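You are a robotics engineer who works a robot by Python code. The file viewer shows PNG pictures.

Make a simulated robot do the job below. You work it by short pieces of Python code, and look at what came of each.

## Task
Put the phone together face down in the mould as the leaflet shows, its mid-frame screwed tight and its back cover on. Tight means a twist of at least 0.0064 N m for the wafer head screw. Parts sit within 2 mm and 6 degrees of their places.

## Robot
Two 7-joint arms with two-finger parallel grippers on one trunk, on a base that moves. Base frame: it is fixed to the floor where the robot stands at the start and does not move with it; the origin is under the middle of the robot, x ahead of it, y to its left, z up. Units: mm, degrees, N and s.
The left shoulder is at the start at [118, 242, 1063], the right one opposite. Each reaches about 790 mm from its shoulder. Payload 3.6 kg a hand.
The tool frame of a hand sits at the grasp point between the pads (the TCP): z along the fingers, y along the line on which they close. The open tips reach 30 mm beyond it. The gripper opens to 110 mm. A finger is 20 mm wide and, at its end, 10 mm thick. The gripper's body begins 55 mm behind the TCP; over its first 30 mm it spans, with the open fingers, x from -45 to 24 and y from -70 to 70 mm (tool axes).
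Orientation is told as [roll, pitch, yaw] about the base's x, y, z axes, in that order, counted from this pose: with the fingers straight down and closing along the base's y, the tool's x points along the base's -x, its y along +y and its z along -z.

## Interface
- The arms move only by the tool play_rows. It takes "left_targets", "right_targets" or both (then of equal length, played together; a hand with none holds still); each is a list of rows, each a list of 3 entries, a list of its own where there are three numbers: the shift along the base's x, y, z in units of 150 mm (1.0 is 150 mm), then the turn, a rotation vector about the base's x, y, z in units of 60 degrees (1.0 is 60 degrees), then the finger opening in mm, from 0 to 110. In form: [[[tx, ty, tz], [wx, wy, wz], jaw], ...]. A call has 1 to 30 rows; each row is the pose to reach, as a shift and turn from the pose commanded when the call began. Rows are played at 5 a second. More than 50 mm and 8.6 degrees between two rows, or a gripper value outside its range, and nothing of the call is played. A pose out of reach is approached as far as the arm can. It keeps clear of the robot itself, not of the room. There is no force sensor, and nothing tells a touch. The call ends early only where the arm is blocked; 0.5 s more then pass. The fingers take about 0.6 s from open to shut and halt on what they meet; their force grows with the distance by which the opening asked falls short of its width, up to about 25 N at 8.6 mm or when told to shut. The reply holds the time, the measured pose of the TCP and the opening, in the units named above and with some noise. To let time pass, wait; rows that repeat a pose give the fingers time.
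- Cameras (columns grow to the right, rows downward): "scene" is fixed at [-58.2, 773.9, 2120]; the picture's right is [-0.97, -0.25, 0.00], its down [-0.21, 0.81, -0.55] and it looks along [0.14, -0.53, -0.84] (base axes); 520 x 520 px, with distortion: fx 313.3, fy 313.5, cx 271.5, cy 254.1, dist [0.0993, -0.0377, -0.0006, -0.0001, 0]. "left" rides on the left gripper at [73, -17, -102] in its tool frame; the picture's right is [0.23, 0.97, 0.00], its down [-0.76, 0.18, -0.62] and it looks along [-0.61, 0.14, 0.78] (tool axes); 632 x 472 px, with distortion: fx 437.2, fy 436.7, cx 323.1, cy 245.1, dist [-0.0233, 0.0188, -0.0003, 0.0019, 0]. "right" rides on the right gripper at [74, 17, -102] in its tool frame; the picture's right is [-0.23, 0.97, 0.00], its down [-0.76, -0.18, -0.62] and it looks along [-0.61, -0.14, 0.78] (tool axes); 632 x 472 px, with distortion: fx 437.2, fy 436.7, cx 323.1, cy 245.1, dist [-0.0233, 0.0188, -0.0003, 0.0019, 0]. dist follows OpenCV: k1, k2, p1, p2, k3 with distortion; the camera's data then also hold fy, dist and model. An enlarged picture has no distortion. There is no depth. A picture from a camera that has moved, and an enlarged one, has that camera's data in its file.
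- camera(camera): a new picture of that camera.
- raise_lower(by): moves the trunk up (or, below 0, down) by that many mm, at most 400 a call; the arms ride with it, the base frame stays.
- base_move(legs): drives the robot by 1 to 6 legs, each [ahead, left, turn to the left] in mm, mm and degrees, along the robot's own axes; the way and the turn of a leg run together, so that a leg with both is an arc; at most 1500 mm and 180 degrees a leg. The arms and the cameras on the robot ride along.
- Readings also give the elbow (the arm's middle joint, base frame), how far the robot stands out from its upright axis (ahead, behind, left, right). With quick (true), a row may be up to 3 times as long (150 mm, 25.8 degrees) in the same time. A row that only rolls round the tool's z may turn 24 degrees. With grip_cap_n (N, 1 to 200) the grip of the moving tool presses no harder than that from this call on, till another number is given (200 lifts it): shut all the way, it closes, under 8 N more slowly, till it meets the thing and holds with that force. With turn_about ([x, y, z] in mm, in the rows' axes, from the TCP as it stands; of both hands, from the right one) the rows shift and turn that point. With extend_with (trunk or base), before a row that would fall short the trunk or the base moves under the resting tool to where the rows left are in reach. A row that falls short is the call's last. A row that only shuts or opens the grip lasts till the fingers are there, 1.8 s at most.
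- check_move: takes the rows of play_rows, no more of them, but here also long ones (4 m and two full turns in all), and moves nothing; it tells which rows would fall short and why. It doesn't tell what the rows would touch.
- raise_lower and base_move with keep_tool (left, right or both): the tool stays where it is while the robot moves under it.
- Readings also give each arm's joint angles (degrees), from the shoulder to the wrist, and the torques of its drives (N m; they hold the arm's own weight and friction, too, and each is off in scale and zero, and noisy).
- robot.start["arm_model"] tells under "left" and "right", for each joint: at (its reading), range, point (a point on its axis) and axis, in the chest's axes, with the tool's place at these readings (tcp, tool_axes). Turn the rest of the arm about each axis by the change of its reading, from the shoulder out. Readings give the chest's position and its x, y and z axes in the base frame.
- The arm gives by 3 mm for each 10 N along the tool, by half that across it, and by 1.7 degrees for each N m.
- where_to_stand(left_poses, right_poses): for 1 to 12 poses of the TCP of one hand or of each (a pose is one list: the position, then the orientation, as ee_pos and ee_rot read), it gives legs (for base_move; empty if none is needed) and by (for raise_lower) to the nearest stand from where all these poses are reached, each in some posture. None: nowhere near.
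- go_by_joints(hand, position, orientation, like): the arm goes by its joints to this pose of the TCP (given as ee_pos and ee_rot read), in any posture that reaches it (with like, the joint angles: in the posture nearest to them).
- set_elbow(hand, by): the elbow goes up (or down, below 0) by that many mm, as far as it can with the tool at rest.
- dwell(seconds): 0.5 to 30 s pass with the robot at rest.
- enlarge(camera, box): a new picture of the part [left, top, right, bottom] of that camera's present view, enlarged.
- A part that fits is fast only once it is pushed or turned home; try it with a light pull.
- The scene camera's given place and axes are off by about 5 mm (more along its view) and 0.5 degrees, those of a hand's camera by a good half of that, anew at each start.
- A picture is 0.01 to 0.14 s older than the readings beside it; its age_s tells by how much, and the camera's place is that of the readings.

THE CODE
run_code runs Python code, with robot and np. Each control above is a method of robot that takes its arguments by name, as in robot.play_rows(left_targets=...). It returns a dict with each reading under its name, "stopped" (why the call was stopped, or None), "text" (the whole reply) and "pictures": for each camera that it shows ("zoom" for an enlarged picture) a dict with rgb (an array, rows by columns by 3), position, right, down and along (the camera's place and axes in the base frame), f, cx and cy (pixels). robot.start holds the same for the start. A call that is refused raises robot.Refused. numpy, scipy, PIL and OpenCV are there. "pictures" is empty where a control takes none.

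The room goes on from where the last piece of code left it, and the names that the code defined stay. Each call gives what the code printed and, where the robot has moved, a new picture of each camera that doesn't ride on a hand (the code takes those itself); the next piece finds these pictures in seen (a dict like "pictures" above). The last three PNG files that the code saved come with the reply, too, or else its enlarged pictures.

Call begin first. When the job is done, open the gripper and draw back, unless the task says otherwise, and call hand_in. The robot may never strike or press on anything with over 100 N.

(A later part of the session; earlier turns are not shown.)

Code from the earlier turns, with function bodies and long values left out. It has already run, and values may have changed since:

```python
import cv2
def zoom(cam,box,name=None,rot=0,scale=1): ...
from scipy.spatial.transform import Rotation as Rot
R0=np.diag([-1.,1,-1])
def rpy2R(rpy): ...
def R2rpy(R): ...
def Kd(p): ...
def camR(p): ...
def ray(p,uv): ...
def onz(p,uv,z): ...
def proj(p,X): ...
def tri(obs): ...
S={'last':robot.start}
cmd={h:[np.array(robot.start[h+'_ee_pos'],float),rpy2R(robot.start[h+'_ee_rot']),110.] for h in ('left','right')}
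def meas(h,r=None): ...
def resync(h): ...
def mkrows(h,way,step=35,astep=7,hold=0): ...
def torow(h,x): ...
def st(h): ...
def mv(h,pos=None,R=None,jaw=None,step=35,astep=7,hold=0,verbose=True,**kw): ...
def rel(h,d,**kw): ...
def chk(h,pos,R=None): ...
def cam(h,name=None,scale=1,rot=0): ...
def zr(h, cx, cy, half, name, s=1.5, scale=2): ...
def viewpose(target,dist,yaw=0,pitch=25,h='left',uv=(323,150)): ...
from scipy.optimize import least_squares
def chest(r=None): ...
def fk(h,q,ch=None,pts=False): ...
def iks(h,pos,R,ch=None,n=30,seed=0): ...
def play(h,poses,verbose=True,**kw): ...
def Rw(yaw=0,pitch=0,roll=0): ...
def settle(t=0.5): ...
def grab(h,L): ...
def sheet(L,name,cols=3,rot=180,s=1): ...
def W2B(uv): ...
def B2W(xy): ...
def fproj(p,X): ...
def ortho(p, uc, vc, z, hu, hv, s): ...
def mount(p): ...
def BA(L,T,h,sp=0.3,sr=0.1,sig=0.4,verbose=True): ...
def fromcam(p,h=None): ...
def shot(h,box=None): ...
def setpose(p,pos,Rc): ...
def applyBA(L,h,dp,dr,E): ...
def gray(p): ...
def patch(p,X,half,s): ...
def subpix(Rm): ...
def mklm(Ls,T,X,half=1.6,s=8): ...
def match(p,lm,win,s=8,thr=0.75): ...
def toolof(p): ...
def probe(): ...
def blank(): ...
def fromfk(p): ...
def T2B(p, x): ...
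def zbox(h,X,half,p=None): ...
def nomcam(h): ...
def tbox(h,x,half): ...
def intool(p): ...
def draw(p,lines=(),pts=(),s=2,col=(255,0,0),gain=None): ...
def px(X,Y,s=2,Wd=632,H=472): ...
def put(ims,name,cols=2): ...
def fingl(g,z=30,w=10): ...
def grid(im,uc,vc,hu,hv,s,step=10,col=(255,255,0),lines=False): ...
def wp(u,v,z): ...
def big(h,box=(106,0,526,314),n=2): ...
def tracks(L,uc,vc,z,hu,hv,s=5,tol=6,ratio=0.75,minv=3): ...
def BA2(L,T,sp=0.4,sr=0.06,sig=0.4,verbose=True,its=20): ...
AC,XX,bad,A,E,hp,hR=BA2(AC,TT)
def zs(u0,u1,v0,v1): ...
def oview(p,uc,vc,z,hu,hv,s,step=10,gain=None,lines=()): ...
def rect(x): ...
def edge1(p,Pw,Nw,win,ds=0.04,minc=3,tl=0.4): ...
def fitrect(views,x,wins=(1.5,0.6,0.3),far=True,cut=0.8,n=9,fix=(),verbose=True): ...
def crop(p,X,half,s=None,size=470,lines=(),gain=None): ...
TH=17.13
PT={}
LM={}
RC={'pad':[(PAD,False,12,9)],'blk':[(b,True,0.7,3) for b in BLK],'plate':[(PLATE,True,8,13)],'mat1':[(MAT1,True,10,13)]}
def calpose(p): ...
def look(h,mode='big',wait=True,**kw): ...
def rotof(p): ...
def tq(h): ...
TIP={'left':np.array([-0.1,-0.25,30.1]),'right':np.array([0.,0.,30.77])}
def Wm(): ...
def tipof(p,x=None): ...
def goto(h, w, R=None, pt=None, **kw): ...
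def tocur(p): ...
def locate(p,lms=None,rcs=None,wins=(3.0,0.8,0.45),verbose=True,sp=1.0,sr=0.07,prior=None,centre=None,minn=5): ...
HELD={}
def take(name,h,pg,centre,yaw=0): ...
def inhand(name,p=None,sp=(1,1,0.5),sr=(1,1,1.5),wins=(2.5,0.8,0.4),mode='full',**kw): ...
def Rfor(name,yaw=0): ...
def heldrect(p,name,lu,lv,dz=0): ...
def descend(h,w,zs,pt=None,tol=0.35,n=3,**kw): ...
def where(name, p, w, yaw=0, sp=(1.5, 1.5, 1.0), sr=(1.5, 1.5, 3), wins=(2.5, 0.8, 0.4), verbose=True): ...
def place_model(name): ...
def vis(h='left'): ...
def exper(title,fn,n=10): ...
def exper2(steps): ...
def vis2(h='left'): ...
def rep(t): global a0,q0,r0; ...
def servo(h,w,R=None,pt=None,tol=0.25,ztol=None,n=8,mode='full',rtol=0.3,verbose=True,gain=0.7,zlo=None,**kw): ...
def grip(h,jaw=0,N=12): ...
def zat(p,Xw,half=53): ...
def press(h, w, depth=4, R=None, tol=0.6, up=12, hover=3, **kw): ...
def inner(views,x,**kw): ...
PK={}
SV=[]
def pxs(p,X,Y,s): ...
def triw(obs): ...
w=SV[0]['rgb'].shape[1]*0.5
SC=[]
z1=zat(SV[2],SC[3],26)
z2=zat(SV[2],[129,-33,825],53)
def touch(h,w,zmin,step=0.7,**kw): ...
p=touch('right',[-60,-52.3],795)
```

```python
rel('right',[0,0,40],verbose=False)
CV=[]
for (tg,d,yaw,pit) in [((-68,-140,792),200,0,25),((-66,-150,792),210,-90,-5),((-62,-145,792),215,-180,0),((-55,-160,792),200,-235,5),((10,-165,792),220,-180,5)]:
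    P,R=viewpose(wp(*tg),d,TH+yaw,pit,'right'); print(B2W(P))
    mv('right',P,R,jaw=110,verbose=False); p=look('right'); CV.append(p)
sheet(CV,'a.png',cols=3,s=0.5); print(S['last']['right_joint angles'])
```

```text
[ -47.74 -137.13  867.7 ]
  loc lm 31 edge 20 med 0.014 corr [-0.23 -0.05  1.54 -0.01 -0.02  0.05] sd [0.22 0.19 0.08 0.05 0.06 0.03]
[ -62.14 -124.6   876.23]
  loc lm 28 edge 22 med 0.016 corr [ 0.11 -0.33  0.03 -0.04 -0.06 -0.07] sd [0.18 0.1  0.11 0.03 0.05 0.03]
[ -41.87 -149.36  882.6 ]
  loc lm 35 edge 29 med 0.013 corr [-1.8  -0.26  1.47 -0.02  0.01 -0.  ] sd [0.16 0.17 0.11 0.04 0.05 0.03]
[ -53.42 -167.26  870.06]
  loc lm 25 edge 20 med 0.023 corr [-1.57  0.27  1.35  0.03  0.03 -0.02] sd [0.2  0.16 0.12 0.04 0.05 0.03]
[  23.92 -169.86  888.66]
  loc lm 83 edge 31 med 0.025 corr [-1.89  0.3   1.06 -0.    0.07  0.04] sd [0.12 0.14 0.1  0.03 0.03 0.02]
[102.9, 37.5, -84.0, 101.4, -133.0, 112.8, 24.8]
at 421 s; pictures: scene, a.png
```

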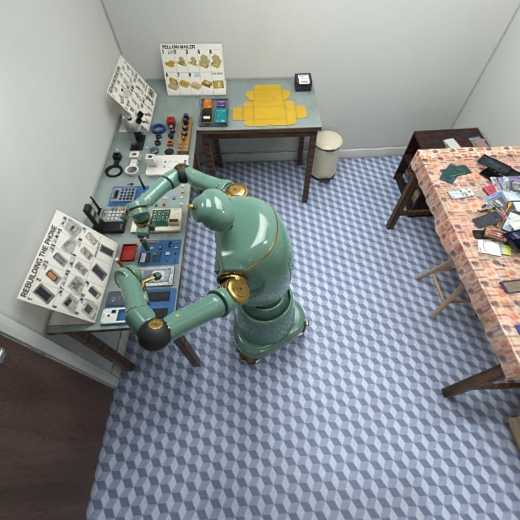

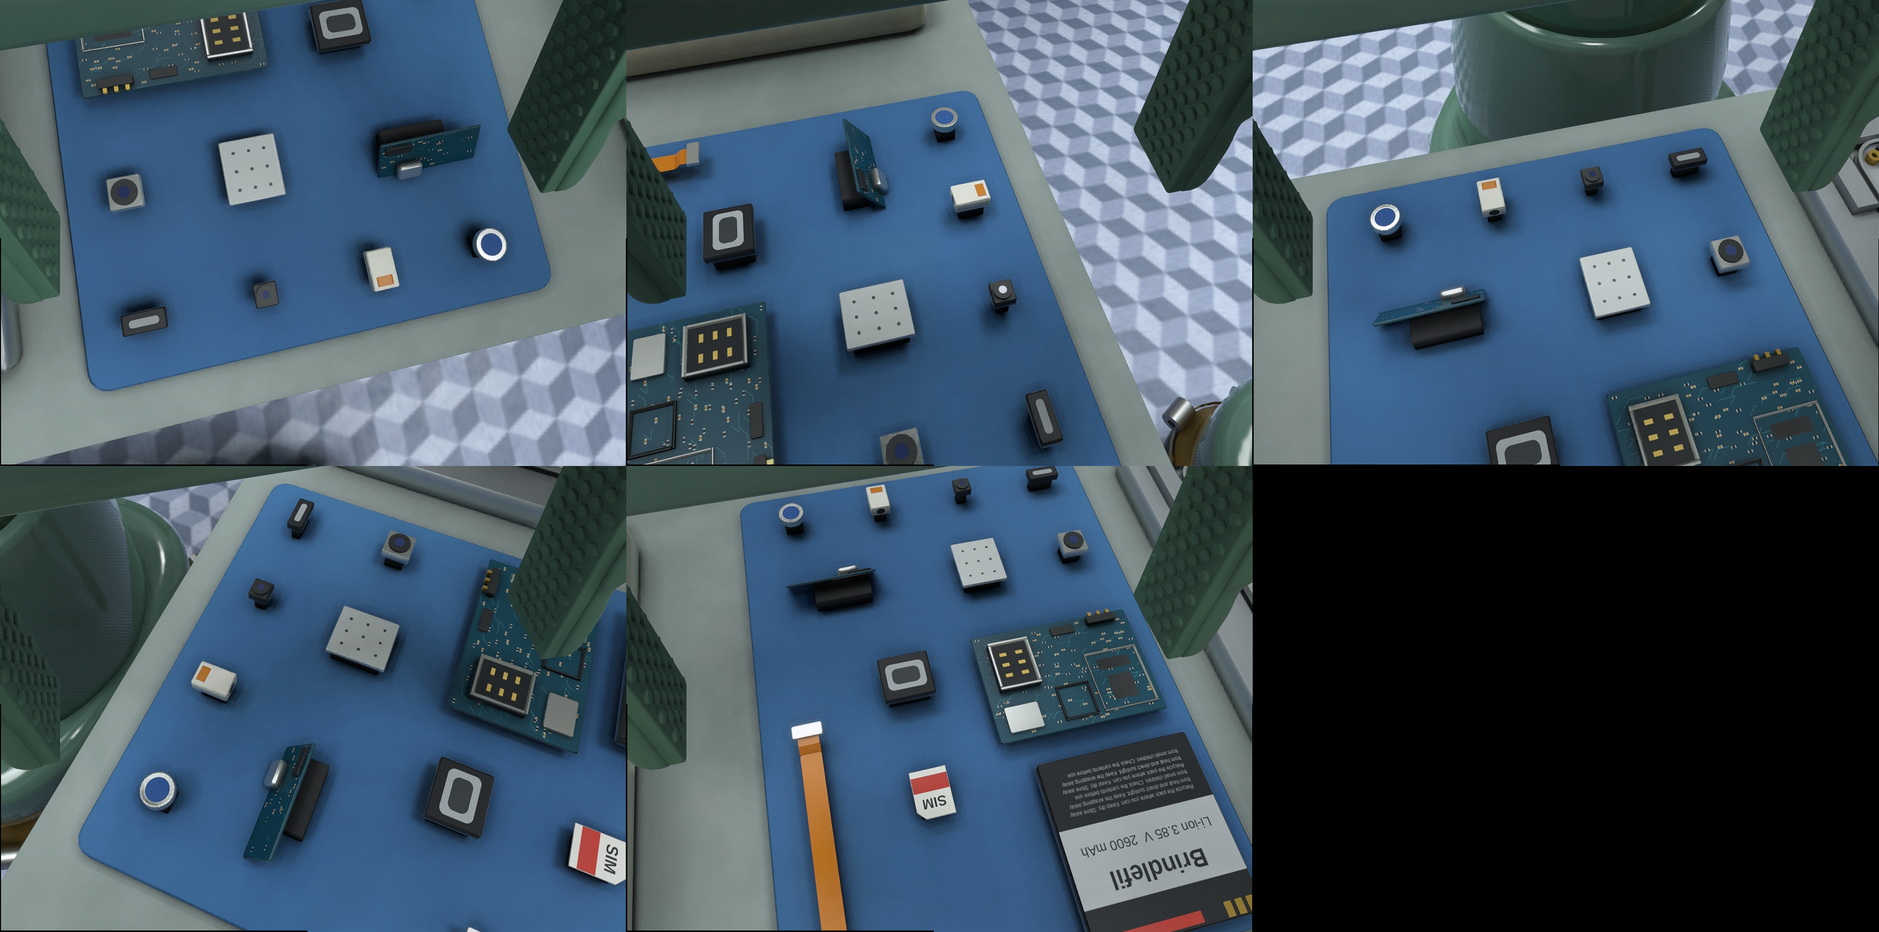

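```python
VV=CV+AC[:8]
for nm,x in dict(spk=[-2.7,-167.2,794.0,14.8,17.8,0],rcam=[-45.14,-90.08,794.45,9.5,9.5,0],shield=[-45.15,-129.03,792.0,19.8,18,0],ear=[-83.3,-90.1,793.1,5.8,12.8,0],fcam=[-83.3,-126.2,793.8,6.8,6.8,0],jack=[-83.3,-162.2,795.2,11.7,7.7,0],sim=[37.1,-167.3,791.3,14.8,12,0]).items():
    print(nm,end=' '); PT[nm]=fitrect(VV,x,wins=(0.8,0.4,0.25),cut=0.6,n=5)
ims=[]
for nm in ['ear','fcam','jack','spk']:
    x=PT[nm]
    for k in (0,1,2): ims.append(crop(CV[k if nm!='spk' or k==1 else k+2],x[:3]-[0,0,2],12,lines=[rect(x),rect(np.r_[x[:2],790.4,x[3:]])],gain=0.55,size=300))
put(ims,'a.png',6)
```

```text
spk [  -3.15 -167.2   794.02   15.79   17.76    0.21] n [31 25 14 42] med 0.026
rcam [-45.15 -90.08 794.45   9.51   9.51  -0.01] n [19 47 31 28] med 0.028
shield [ -45.13 -129.14  792.05   19.81   17.78    0.11] n [24 45 15 40] med 0.025
ear [-83.23 -90.01 793.74   5.67  12.71   0.25] n [ 5 50 31 25] med 0.028
fcam [ -83.25 -126.1   793.81    6.82    7.01    0.06] n [ 4 47 15 32] med 0.028
jack [ -83.3  -162.17  795.17   11.72    7.84    0.23] n [ 5 35 15 31] med 0.021
sim [  36.94 -167.26  791.33   14.99   12.14    0.11] n [25  5 10 25] med 0.014
at 421 s; pictures: a.png
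```

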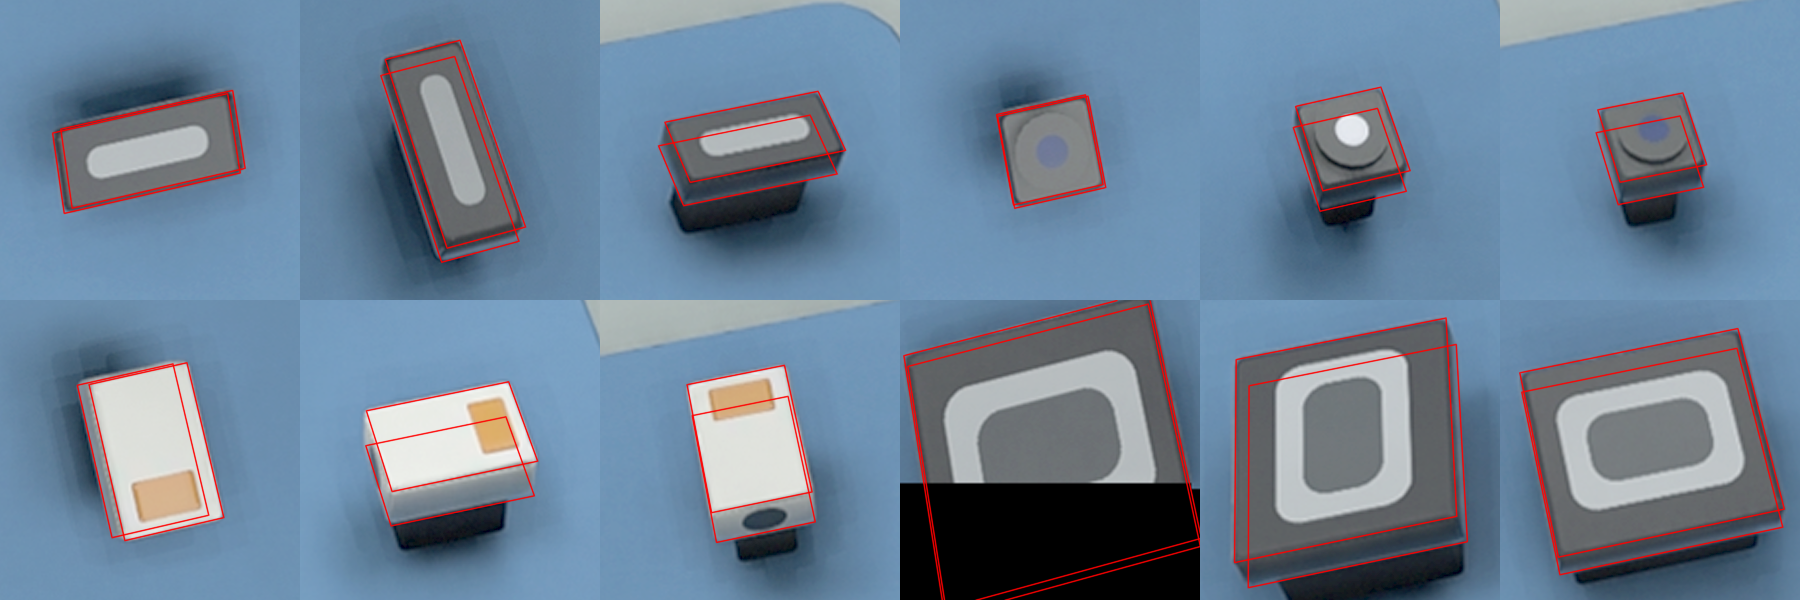

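```python
for nm in ['ear','fcam','jack','rcam','shield','spk','sim','board','batt']: RC[nm]=[(PT[nm].copy(),True,0.6,5)]
for nm in ['ear','fcam','rcam']: LM.pop(nm,None)
def fl(p): return [T2B(p,l+TIP[p['hand']]-[0,0,30]) for l in fingl(p['gap'])]
def boxl(x,z0):
    a=rect(x); b=rect(np.r_[x[:2],z0,x[3:]]); return [W2B(a),W2B(b)]
def approach(h,w,jaw,R,tol=(0.5,0.3),ztol=0.2,hov=8,n=14,**kw):
    goto(h,[w[0],w[1],w[2]+25],R,jaw=jaw,verbose=False)
    servo(h,[w[0],w[1],w[2]+hov],R,tol=0.8,ztol=1.5,n=4,**kw)
    return servo(h,w,R,tol=tol,ztol=ztol,n=n,**kw)
mv('right',wp(-50,-130,890),Rw(0),jaw=19)
x=PT['ear']; p=approach('right',[x[0]-5.9,x[1],792.3],19,Rw(0))
z=zat(p,x[:3]); put(draw(z,boxl(x,790.4)+[(l,(255,255,0)) for l in fl(p)],s=1.5,gain=0.7),'a.png')
```

```text
right t 426.4 pos [653.4  47.  890.5] err [-0.03 -0.06  0.5 ] rot [-0.3  0.1 17.3] gap 18.9
servo right it 4 at [-89.33 -89.52 800.34] err [-0.19  0.49  0.04] rot err [ 0.11 -0.12 -0.02] sd [0.12 0.12 0.11] OK
servo right it 10 at [-89.18 -89.88 792.3 ] err [-0.04  0.12 -0.  ] rot err [-0.15 -0.   -0.23] sd [0.05 0.13 0.08] OK
at 443 s; pictures: scene, a.png
```

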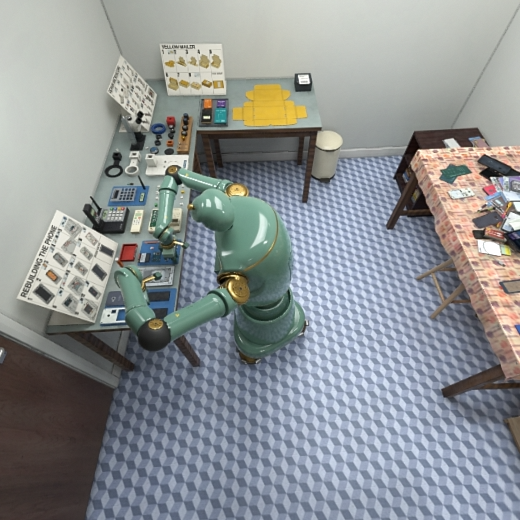

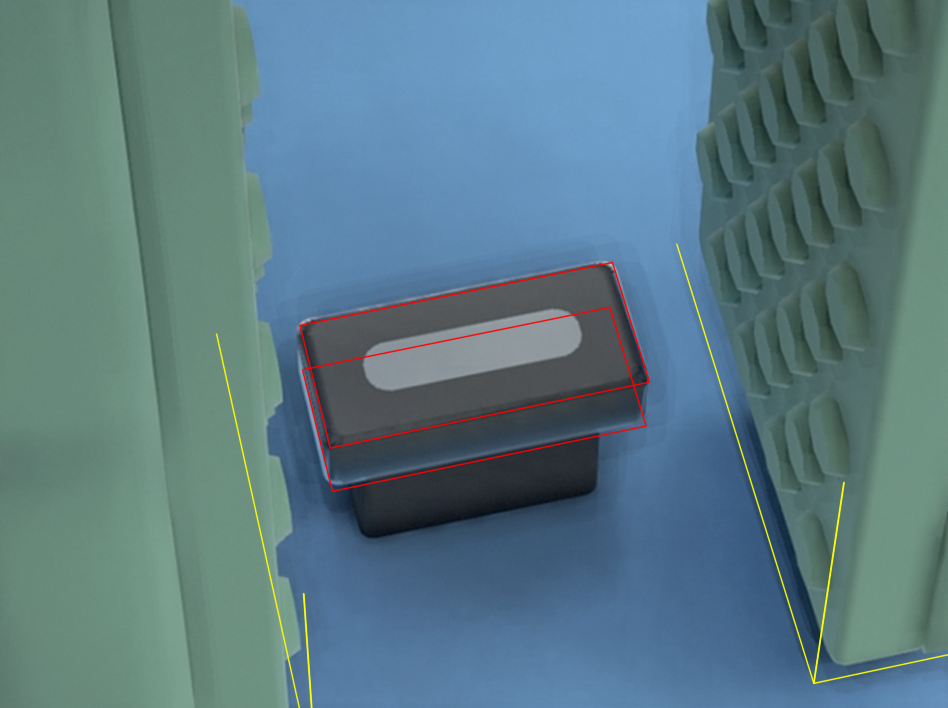

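```python
def autolm(z,x,half=1.2,inset=0.4,nmax=12):
    s=12; hu,hv=x[3]/2-inset,x[4]/2-inset; im,m=ortho(z,x[0],x[1],x[2],hu,hv,s); g=cv2.cvtColor(im,cv2.COLOR_RGB2GRAY)
    mask=np.zeros_like(g); b=int(half*s*0.8); mask[b:-b,b:-b]=1
    c=cv2.goodFeaturesToTrack(g,nmax,0.1,1.5*s,mask=mask,blockSize=13)
    gray(z); return [] if c is None else [{'X':wp(x[0]+hu-(y+.5)/s,x[1]+hv-(xx+.5)/s,x[2]),'views':[z],'half':half} for xx,y in c[:,0]]
def grasp(name,h,z,N=5,z0=790.4,lm=True,lift=6):
    x=PT[name]
    if lm: LM[name]=autolm(z,x)
    take(name,h,None,[x[0],x[1],z0],0)
    grip(h,0,N); p=look(h,'full',verbose=False); print('tips when shut',tipof(p),'part',x[:3]); HELD[name]['pg']=p
    HELD[name]['box']=tbox(h,toolof(p)[1].T@(W2B(x[:3])-toolof(p)[0]),53)
    rel(h,[0,0,lift],step=3,verbose=False); return p
def inh(name,png='a.png',sp=(1,1,0.06),sr=(0.3,0.3,2),s=1.5,**kw):
    H=HELD[name]; q=inhand(name,mode=H['box'],sp=sp,sr=sr,wins=(1.2,0.6,0.3),minn=3,**kw)
    if png: put(draw(q,boxl(PT[name],H['c'][2])+[(l,(255,255,0)) for l in fl(q)],pts=[l['X'] for l in H['LM']],s=s,gain=0.7),png)
    return q
p=grasp('ear','right',z); q=inh('ear')
```

```text
gap 12.6
tips when shut [-89.21 -89.84 792.85] part [-83.23 -90.01 793.74]
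  loc lm 0 edge 9 med 0.045 corr [ 0.07  0.24 -0.   -0.02  0.    1.1 ] sd [0.1  0.06 0.06 0.3  0.3  1.41]
ear in tool [-5.91 -0.42  2.44] tilt [-0.14  0.13  1.23]
at 446 s; pictures: scene, a.png
```

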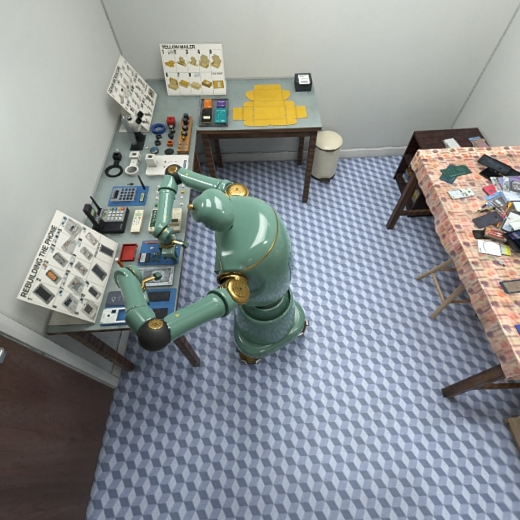

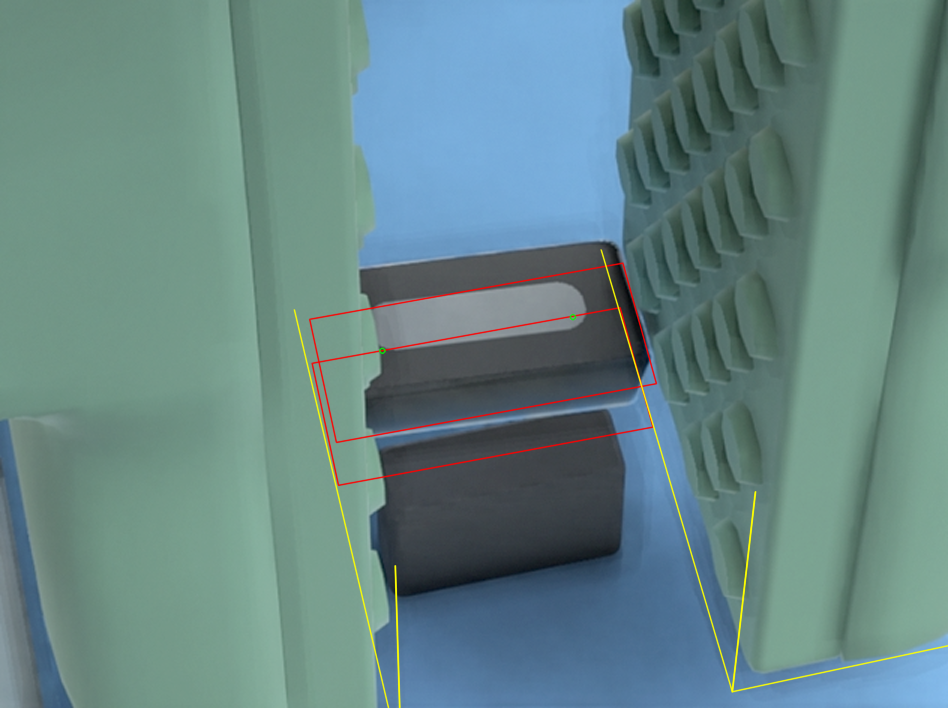

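```python
goto('right',[-60,-90,850],step=10)
mv('left',wp(-40,200,950),Rw(140),astep=8,verbose=False); mv('left',wp(-40,200,950),Rw(270),astep=8,verbose=False)
P,R=viewpose(wp(-55,-90,850),230,TH+270,-42,'left',uv=(323,190)); print(B2W(P)); chk('left',P,R)
mv('left',P,R); print(S['last']['left_joint angles'])
pr=look('right'); settle(); po=calpose(shot('left'))
zo=zat(po,tipof(pr),40); put(draw(zo,[(l,(255,255,0)) for l in fl(pr)],s=1.5,gain=0.7),'b.png'); put(draw(po,s=1),'a.png')
```

```text
right t 447.9 pos [633.6  84.8 881.3] err [0.96 2.34 0.53] rot [-0.1 -0.2 17.3] gap 12.6
[-64.96   5.72 890.51]
every row is in reach
left t 456.6 pos [597.9 172.8 890.7] err [-1.26  0.45  0.19] rot [ -0.2 -42.1 -72.9] gap 109.9
[111.1, 37.5, -103.3, 118.7, -93.7, 43.8, 156.2]
  loc lm 61 edge 91 med 0.022 corr [ 0.68  0.88  0.53 -0.01 -0.02  0.07] sd [0.08 0.1  0.07 0.02 0.02 0.01]
at 458 s; pictures: scene, b.png, a.png
```

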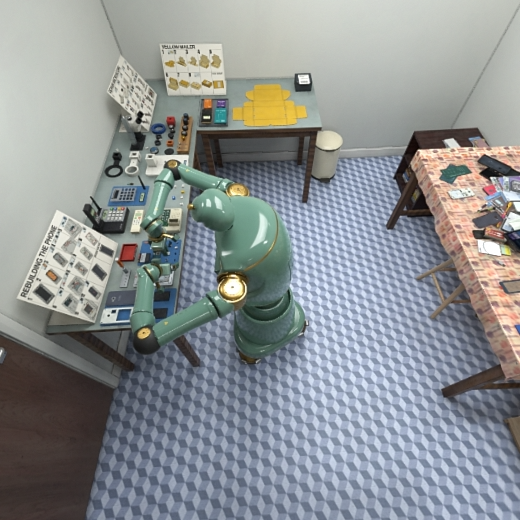

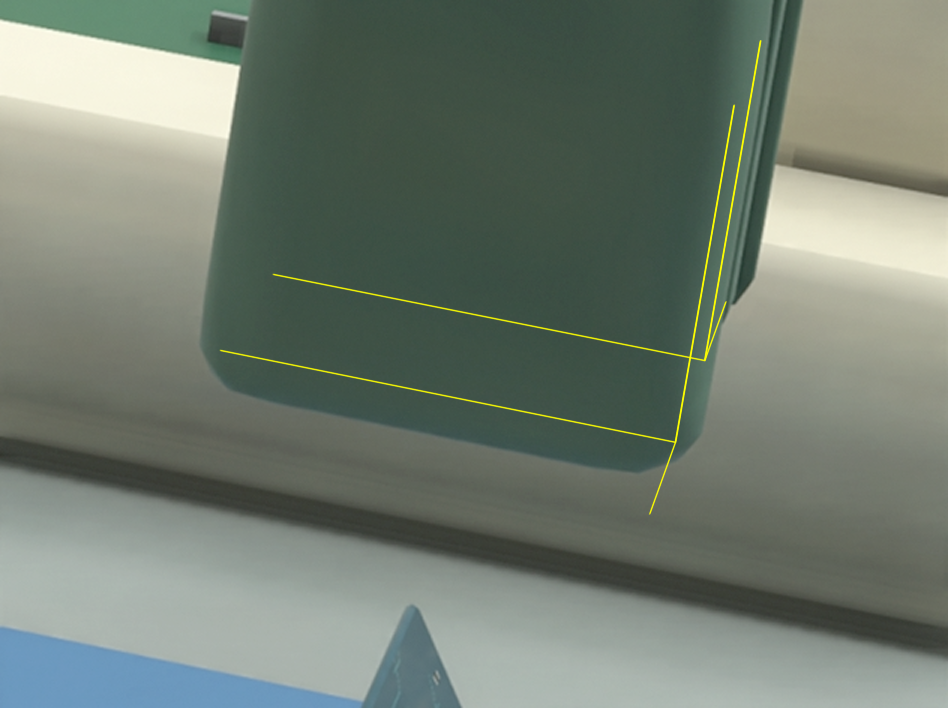

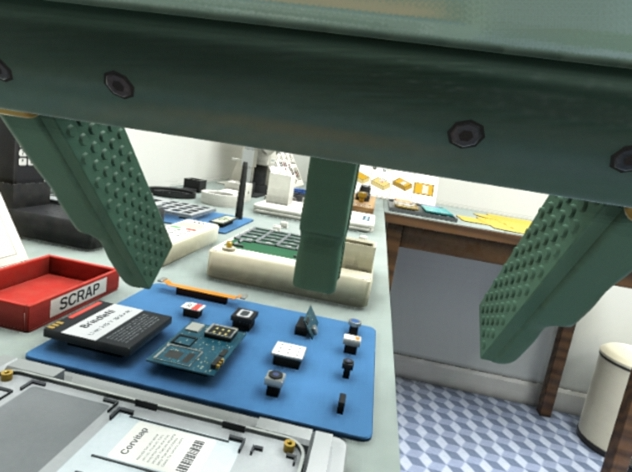

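```python
goto('right',[-60,-90,900],step=15)
P,R=viewpose(wp(-60,-90,899),230,TH+270,-60,'left',uv=(323,190)); print(B2W(P)); chk('left',P,R)
mv('left',P,R); print(S['last']['left_joint angles'])
pr=look('right'); settle(); po=calpose(shot('left')); print(B2W(po['position']))
zo=zat(po,tipof(pr),40); im1=draw(zo,[(l,(255,255,0)) for l in fl(pr)],s=1.5,gain=0.7)
q=inh('ear',None); put([im1,draw(q,boxl(PT['ear'],790.4),s=1.5,gain=0.7)],'a.png')
```

```text
right t 458.7 pos [633.9  83.3 931.2] err [1.26 0.84 0.43] rot [-0.1 -0.2 17.3] gap 12.6
[-69.96  13.56 907.95]
every row is in reach
left t 459.8 pos [592.5 180.1 907.2] err [ 0.42  1.73 -0.75] rot [ -0.1 -60.2 -73. ] gap 109.9
[99.2, 46.6, -95.7, 121.2, -80.5, 30.5, 141.7]
  loc lm 65 edge 148 med 0.023 corr [ 1.13  1.14 -0.28 -0.03  0.06 -0.02] sd [0.09 0.1  0.08 0.02 0.02 0.01]
[-85.26 138.54 895.6 ]
  loc lm 0 edge 5 med 0.066 corr [ 0.07  0.28 -0.   -0.02  0.    1.35] sd [0.1  0.12 0.06 0.3  0.3  1.62]
ear in tool [-5.9  -0.45  2.44] tilt [-0.14  0.13  1.49]
at 461 s; pictures: scene, a.png
```

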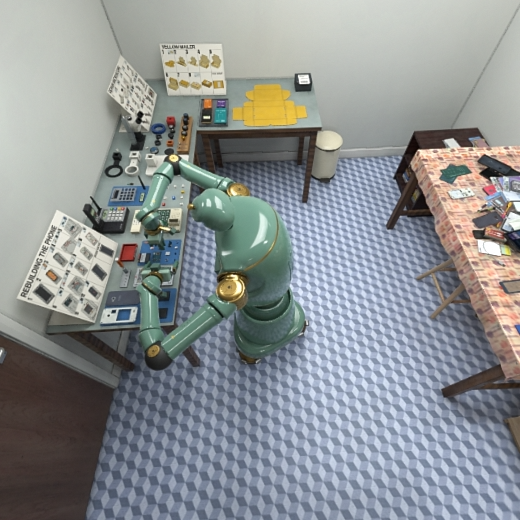

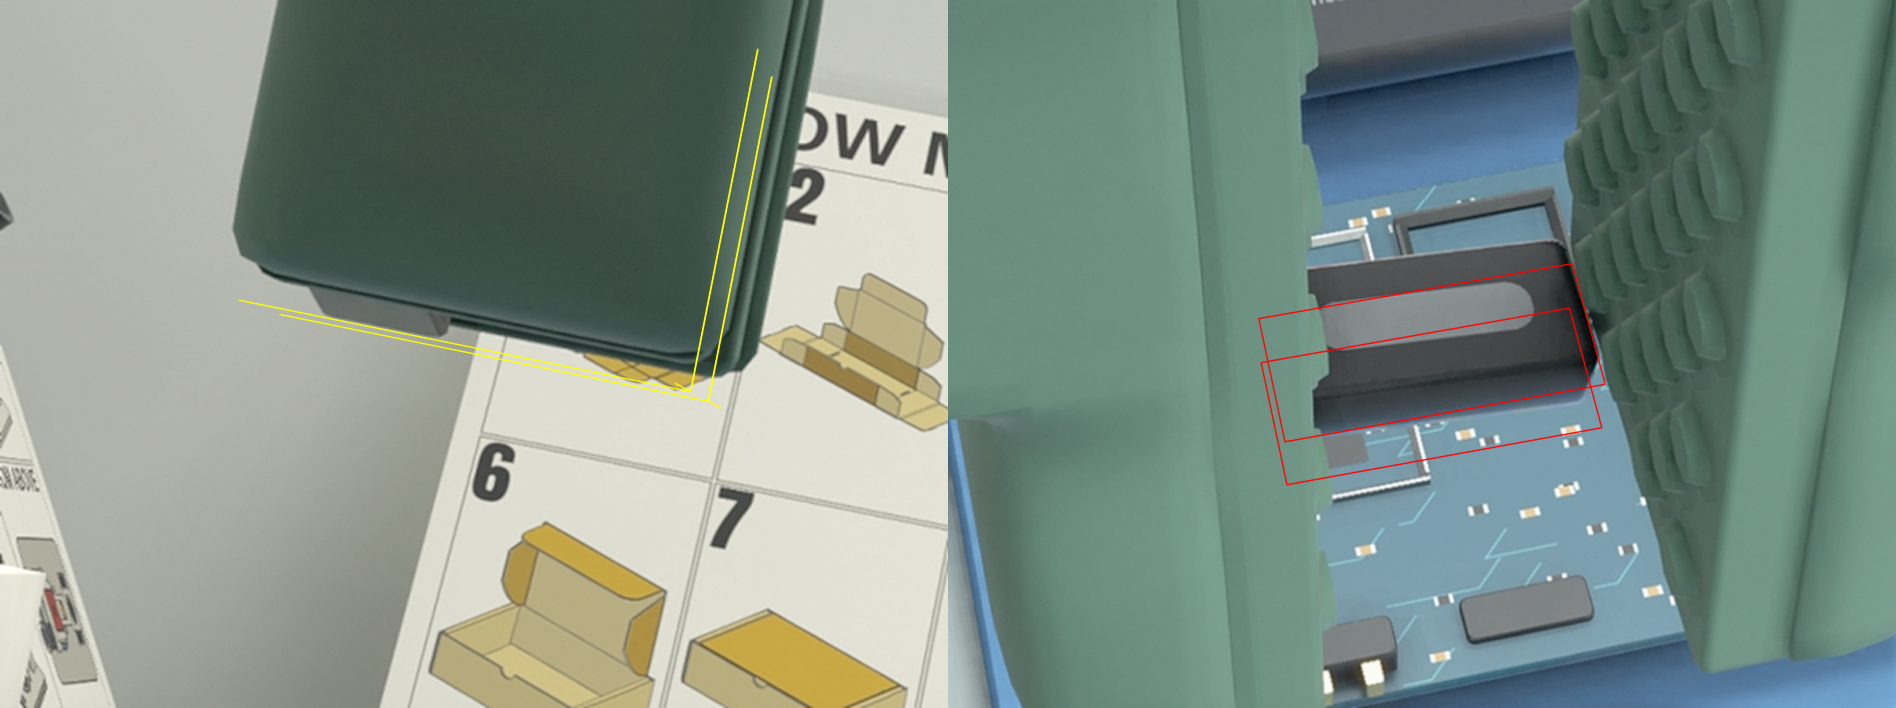

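```python
def fitbox(p,dims,x0,edges,extra=None,sig=(1,1,1,5,5,5)):
    # pose (tool frame, relative to tips; W-like axes a=-x, b=y, c=-z) of a box from picture points on its edges
    h=p['hand']; pi=intool(p); x0=np.array(x0,float); D=np.array(dims)
    def pose(x): return TIP[h]+R0@x[:3], R0@Rot.from_rotvec(x[3:],degrees=True).as_matrix()
    def res(x):
        c,R=pose(x); r=[]
        for a,b,pts in edges:
            A_=c+R@(np.array(a)*D*[.5,.5,1]);B_=c+R@(np.array(b)*D*[.5,.5,1])
            for uv in pts:
                o,v=ray(pi,uv); n=np.cross(v,B_-A_); r.append((A_-o)@n/np.linalg.norm(n)/0.05)
        return np.r_[r,(x-x0)/np.array(sig),extra(x) if extra else []]
    s=least_squares(res,x0); print(s.x,'res',s.fun[:-6]*0.05); return pose(s.x)
f=lambda *L:[px(a,b,1.5) for a,b in L]
E_=[((1,1,1),(1,-1,1),f((362,268),(598,241))),((-1,1,1),(-1,-1,1),f((368,396),(632,362))),((-1,1,0),(-1,-1,0),f((368,431),(620,403))),((1,-1,1),(-1,-1,1),f((620,252),(648,352)))]
def extra(x):
    R=Rot.from_rotvec(x[3:],degrees=True).as_matrix(); return [((x[:3]+R@[0,-6.2,0])[2]+1.35)/0.1,(x[:3]+R@[0,0,1.65])[1]/0.15]
c,R=fitbox(q,(5.8,12.8,3.3),[6,0,-0.5,9,0,0],E_,extra,sig=(2,1,2,10,2,1))
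H=HELD['ear']; H['pt'],H['Rt']=c,R
def heldbox(p,name,lu,lv,hz): return [heldrect(p,name,lu,lv,0),heldrect(p,name,lu,lv,hz)]
put([draw(zo,heldbox(pr,'ear',5.8,12.8,3.3)+[(l,(255,255,0)) for l in fl(pr)],s=1.2,gain=0.7),draw(q,heldbox(q,'ear',5.8,12.8,3.3),s=1.2,gain=0.7)],'a.png')
```

```text
[ 6.55  0.14 -0.59  7.46 -1.75 -0.67] res [-0.15 -0.14 -0.06  0.03  0.21  0.1  -0.    0.01  0.01  0.01]
at 461 s; pictures: a.png
```

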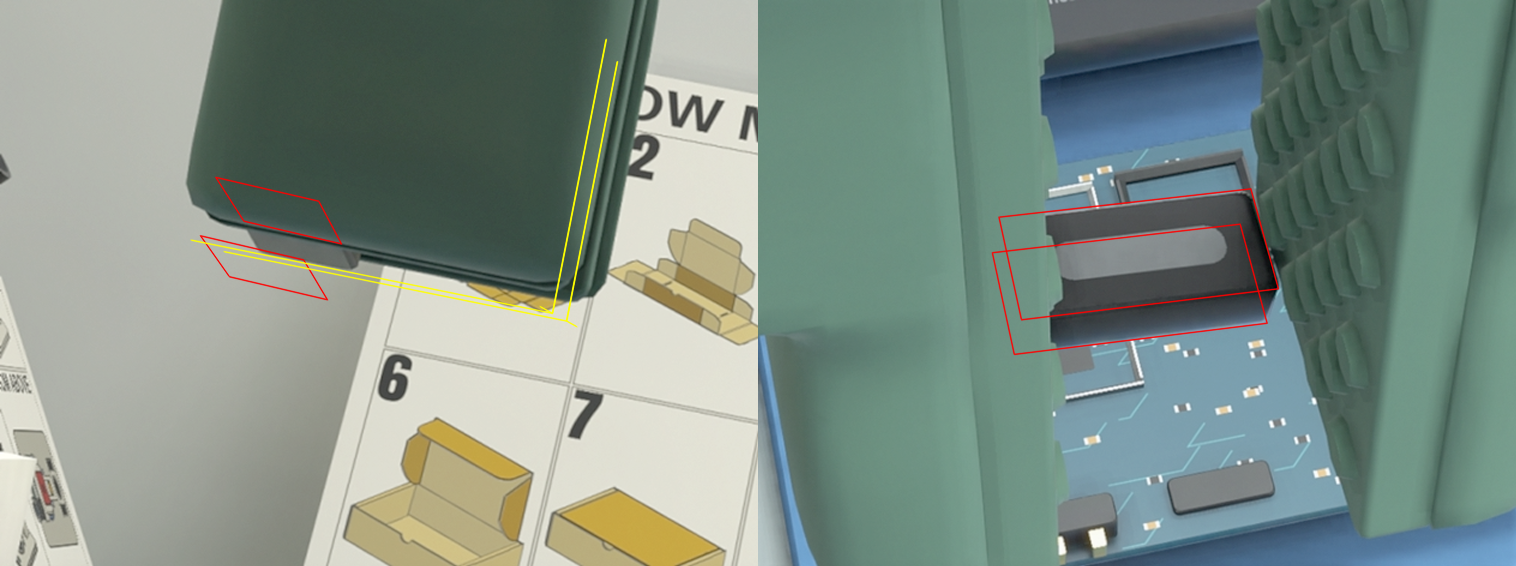

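```python
mv('left',wp(-60,200,950),Rw(270,-30))
pt=HELD['ear']['pt']; tg=np.array([64.91,-0.17])
goto('right',[20,-20,850],Rw(0),pt=pt,step=20); goto('right',[tg[0],tg[1],812],pt=pt,step=15)
FR=dict(lms=['frame','mould'],rcs=['frame','pk','blk','plate'])
p=servo('right',[tg[0],tg[1],803],Rw(0),pt=pt,tol=0.5,ztol=0.8,**FR)
p2=look('right',**FR); print(tipof(p2,pt))
z=zat(p2,[tg[0],tg[1],800],45); put(draw(z,[W2B(rect(PK['ear']))]+[(l,(0,255,0)) for l in heldbox(p2,'ear',5.8,12.8,3.3)],s=1.5,gain=0.7),'a.png')
```

```text
left t 462.9 pos [544.6 362.8 948.8] err [-2.08  3.33 -1.2 ] rot [  0.1 -30.3 -72.9] gap 109.9
right t 464.5 pos [680.8 171.3 882.9] err [-1.62  0.34  1.54] rot [-0.2 -0.1 17.3] gap 12.6
right t 465.9 pos [719.5 202.4 843. ] err [ 0.   -0.73 -0.36] rot [-0.1 -0.1 17.3] gap 12.6
servo right it 2 at [ 65.04   0.17 803.66] err [0.13 0.34 0.66] rot err [ 0.14 -0.05  0.06] sd [0.14 0.15 0.1 ] OK
  loc lm 9 edge 81 med 0.032 corr [ 1.25  1.54 -0.34 -0.02 -0.    0.01] sd [0.14 0.15 0.1  0.05 0.05 0.03]
[ 64.93   0.06 803.6 ]
at 469 s; pictures: scene, a.png
```

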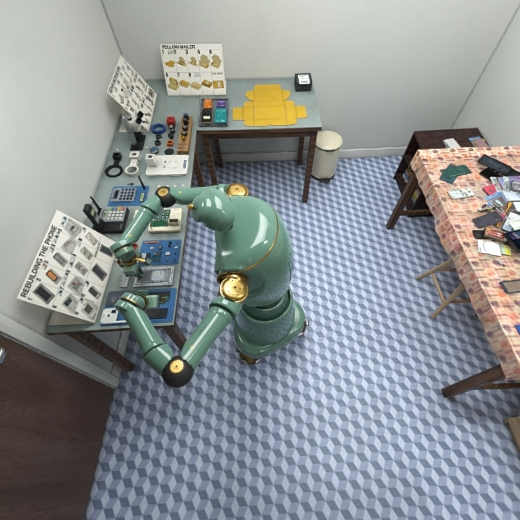

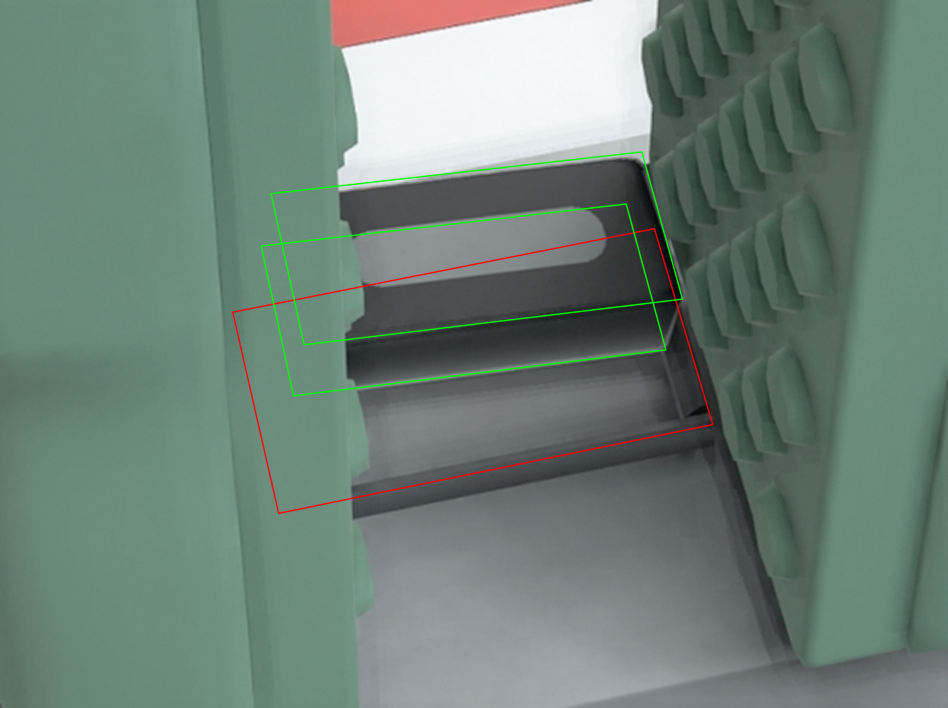

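```python
def seat(h,tg,zc,pt,over=1.2,hov=2.0,tol=0.3,ztol=0.35,tries=6,htol=0.4,**kw):
    # zc: height of the point pt at which contact is expected
    tol2=np.broadcast_to(tol,2)
    for k in range(tries):
        p=servo(h,[tg[0],tg[1],zc+hov],None,pt=pt,tol=htol,ztol=0.6,n=8,verbose=False,**kw); t=tipof(p,pt)
        rel(h,Wm()@np.r_[(np.array(tg)-t[:2])*0.6,zc-over-t[2]],verbose=False); p=look(h,'full',verbose=False,**kw); t2=tipof(p,pt)
        if t2[2]>zc+0.12:
            rel(h,Wm()@np.r_[(np.array(tg)-t2[:2])*0.6,-0.7],verbose=False); p=look(h,'full',verbose=False,**kw); t2=tipof(p,pt)
        e=t2-np.r_[tg[:2],zc]; ok=np.hypot(*(e[:2]/tol2))<1 and e[2]<ztol
        print(' try',k,'hover err',t-np.r_[tg[:2],zc],'down err',e,'tips z %.2f'%tipof(p)[2],tq(h)[:3],'OK' if ok else '')
        if ok: return p
        if k<tries-1: rel(h,[0,0,hov+over+0.3],verbose=False)
    return p
p=seat('right',tg,798.45,pt,hov=2.2,tol=0.35,**FR)
z=zat(p,[tg[0],tg[1],799],45); put(draw(z,[W2B(rect(PK['ear']))]+[(l,(0,255,0)) for l in heldbox(p,'ear',5.8,12.8,3.3)],s=1.5,gain=0.7),'a.png')
```

```text
try 0 hover err [ 0.24 -0.07  1.61] down err [-0.13  0.02 -0.06] tips z 798.98 [16.36  0.14  6.26] OK
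at 474 s; pictures: scene, a.png
```

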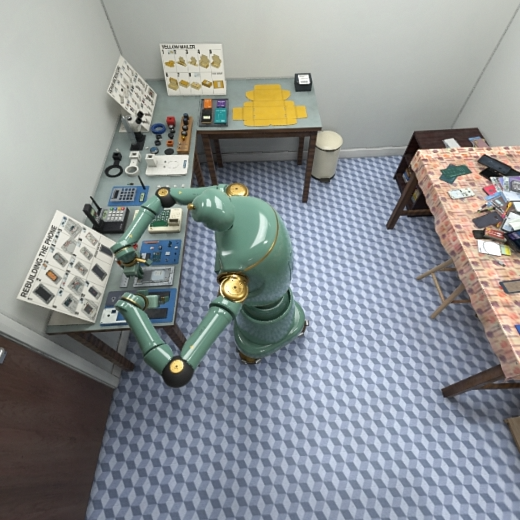

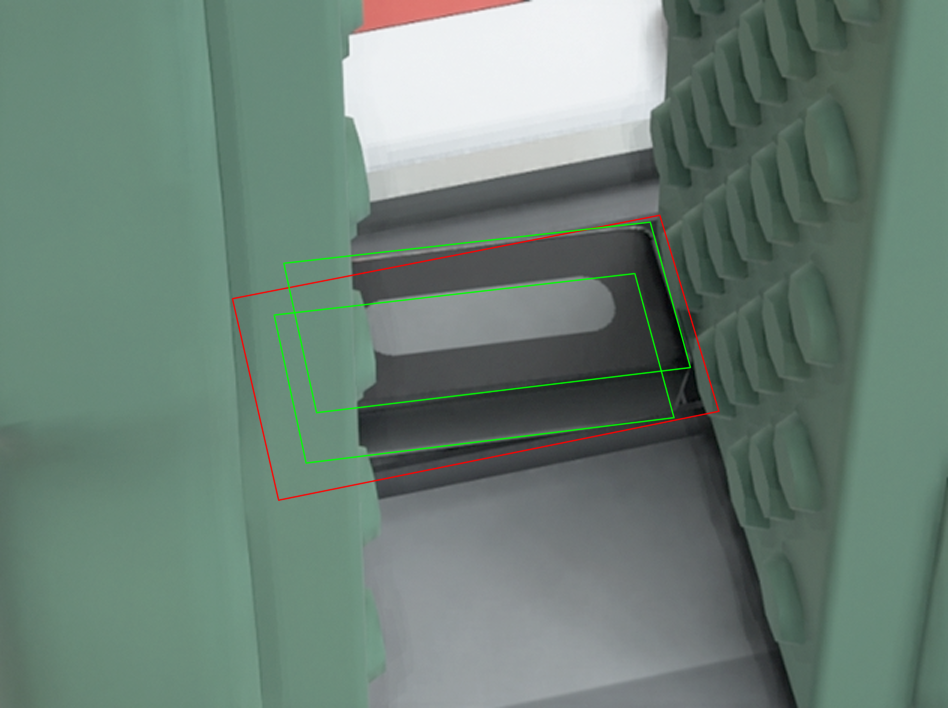

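```python
mv('right',jaw=17,verbose=False); settle(); print(S['last']['right_finger_gap']); rel('right',[0,0,14],step=5,verbose=False); mv('right',jaw=40,verbose=False)
p=look('right',**FR); z=zat(p,[tg[0],tg[1],799],45)
put(draw(z,[W2B(rect(PK['ear']))]+[(l,(0,255,0)) for l in boxl([tg[0],tg[1],800.85,5.8,12.8,0],797.55)[:1]],s=1.5,gain=0.7),'a.png')
```

```text
16.7
  loc lm 7 edge 108 med 0.037 corr [ 1.38  1.56 -0.08  0.01 -0.02  0.01] sd [0.15 0.17 0.1  0.06 0.05 0.03]
at 477 s; pictures: scene, a.png
```

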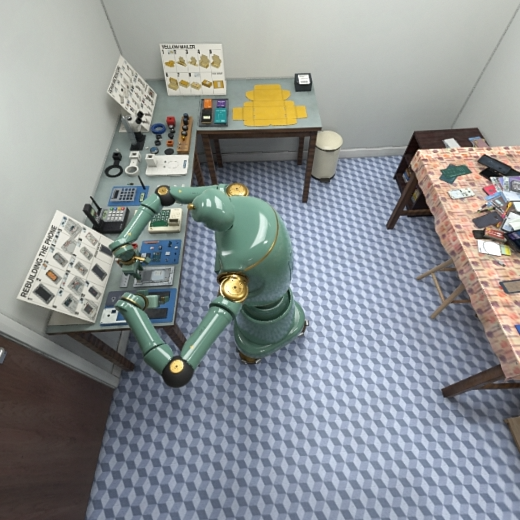

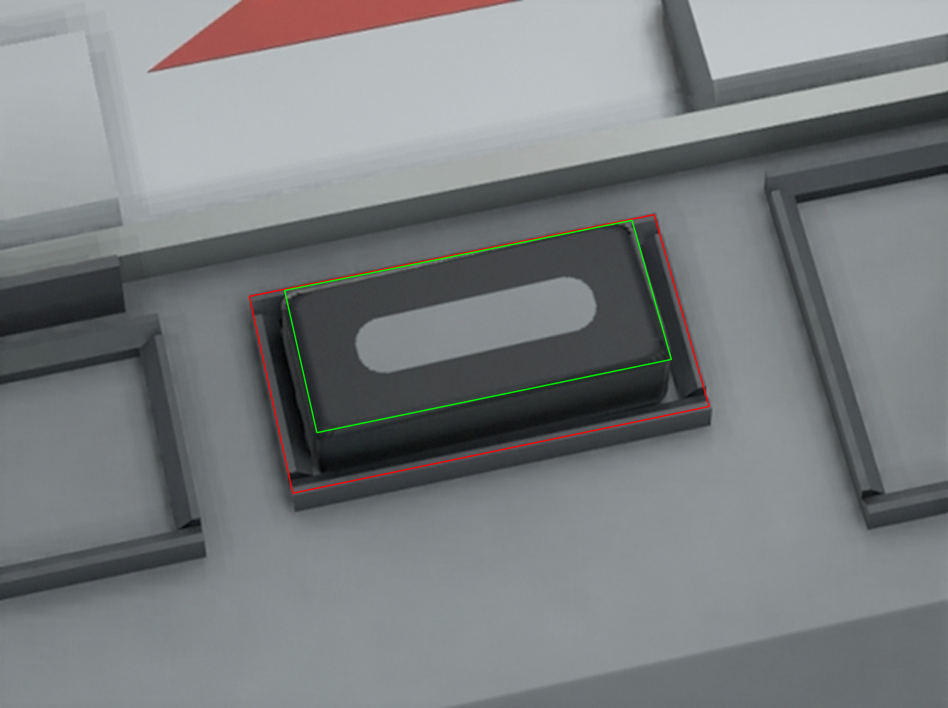

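```python
RC['pk']=[(PK[n],True,0.7,5) for n in ('fcam','jack')]
mv('right',jaw=0,verbose=False,grip_cap_n=12); settle()
p=press('right',[59,0,800.85],depth=3.5,**FR)
goto('right',[30,-30,850],step=25,jaw=13); 
x=PT['jack']; goto('right',[x[0]-11.1,x[1],840])
p=approach('right',[x[0]-11.1,x[1],793.0],11.5,Rw(0),tol=(0.5,0.25),ztol=0.3)
z=zat(p,x[:3]); put(draw(z,boxl(x,790.4)+[(l,(255,255,0)) for l in fl(p)],s=1.2,gain=0.7),'a.png')
```

```text
servo right it 1 at [ 59.02   0.41 803.68] err [ 0.02  0.41 -0.17] rot err [0. 0. 0.] sd [0.14 0.15 0.1 ] OK
pressed at [ 58.94  -0.46 799.68] dtorque [-3.75 -0.83 -1.79]
right t 484.7 pos [700.3 167.6 881.4] err [-0.83  1.31  0.63] rot [ 0.2 -0.1 17.2] gap 13.2
right t 486.3 pos [621.6   5.9 869.1] err [ 0.42  2.56 -1.67] rot [ 0.2 -0.1 17.2] gap 13.2
servo right it 1 at [ -94.59 -162.15  800.85] err [-0.19  0.02 -0.15] rot err [ 0.13 -0.08  0.05] sd [0.11 0.16 0.13] OK
servo right it 12 at [ -94.01 -162.24  792.9 ] err [ 0.38 -0.07 -0.1 ] rot err [ 0.3 -0.   0. ] sd [0.08 0.14 0.1 ] OK
at 501 s; pictures: scene, a.png
```

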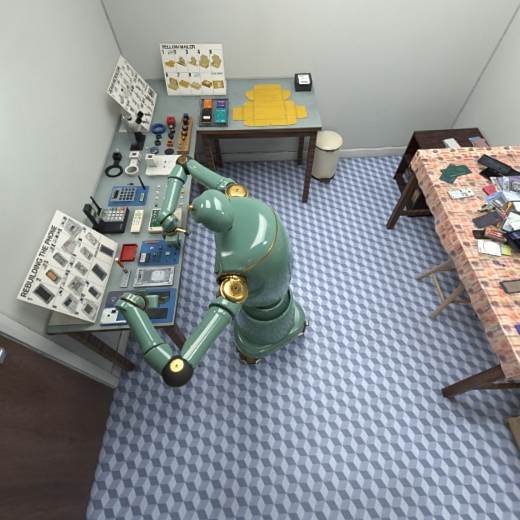

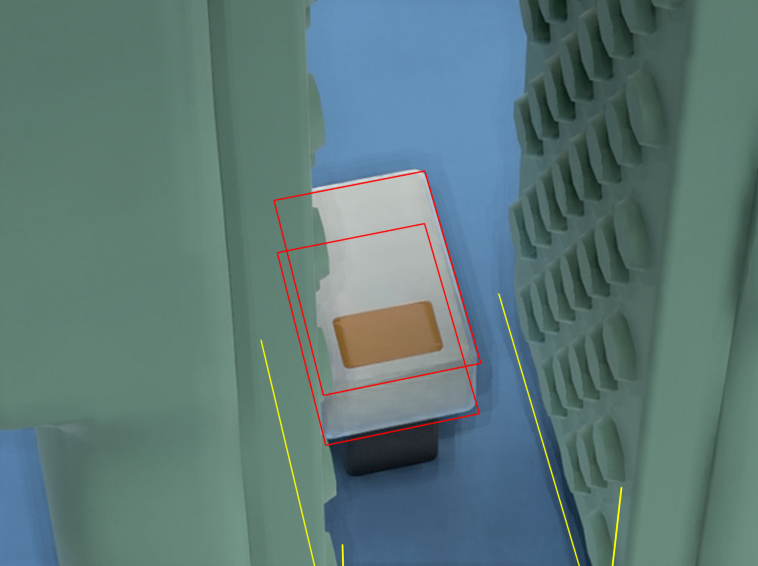

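```python
def grasp(name,h,z,N=8,z0=790.4,lm=True,lift=6):
    x=PT[name]
    if lm: LM[name]=autolm(z,x)
    take(name,h,None,[x[0],x[1],z0],0)
    grip(h,0,N); p=look(h,'full',verbose=False); print('tips when shut',tipof(p),'part',x[:3]); HELD[name]['pg']=p
    HELD[name]['box']=tbox(h,toolof(p)[1].T@(W2B(x[:3])-toolof(p)[0]),53)
    z2=zat(p,x[:3]); HELD[name]['im0']=draw(z2,boxl(x,z0),s=1.2,gain=0.7)
    if lift: rel(h,[0,0,lift],step=3,verbose=False)
    return p
p=grasp('jack','right',z); q=inh('jack',None,sr=(2,2,2))
put([HELD['jack']['im0'],draw(q,boxl(PT['jack'],790.4),pts=[l['X'] for l in HELD['jack']['LM']],s=1.2,gain=0.7)],'a.png')
```

```text
gap 7.4
tips when shut [ -94.01 -162.19  793.13] part [ -83.3  -162.17  795.17]
  loc lm 3 edge 6 med 0.054 corr [-0.05  0.1  -0.    0.06  2.21 -0.25] sd [0.12 0.14 0.06 1.68 1.38 0.93]
jack in tool [-10.76  -0.08   2.75] tilt [ 0.32  2.1  -0.27]
at 504 s; pictures: scene, a.png
```

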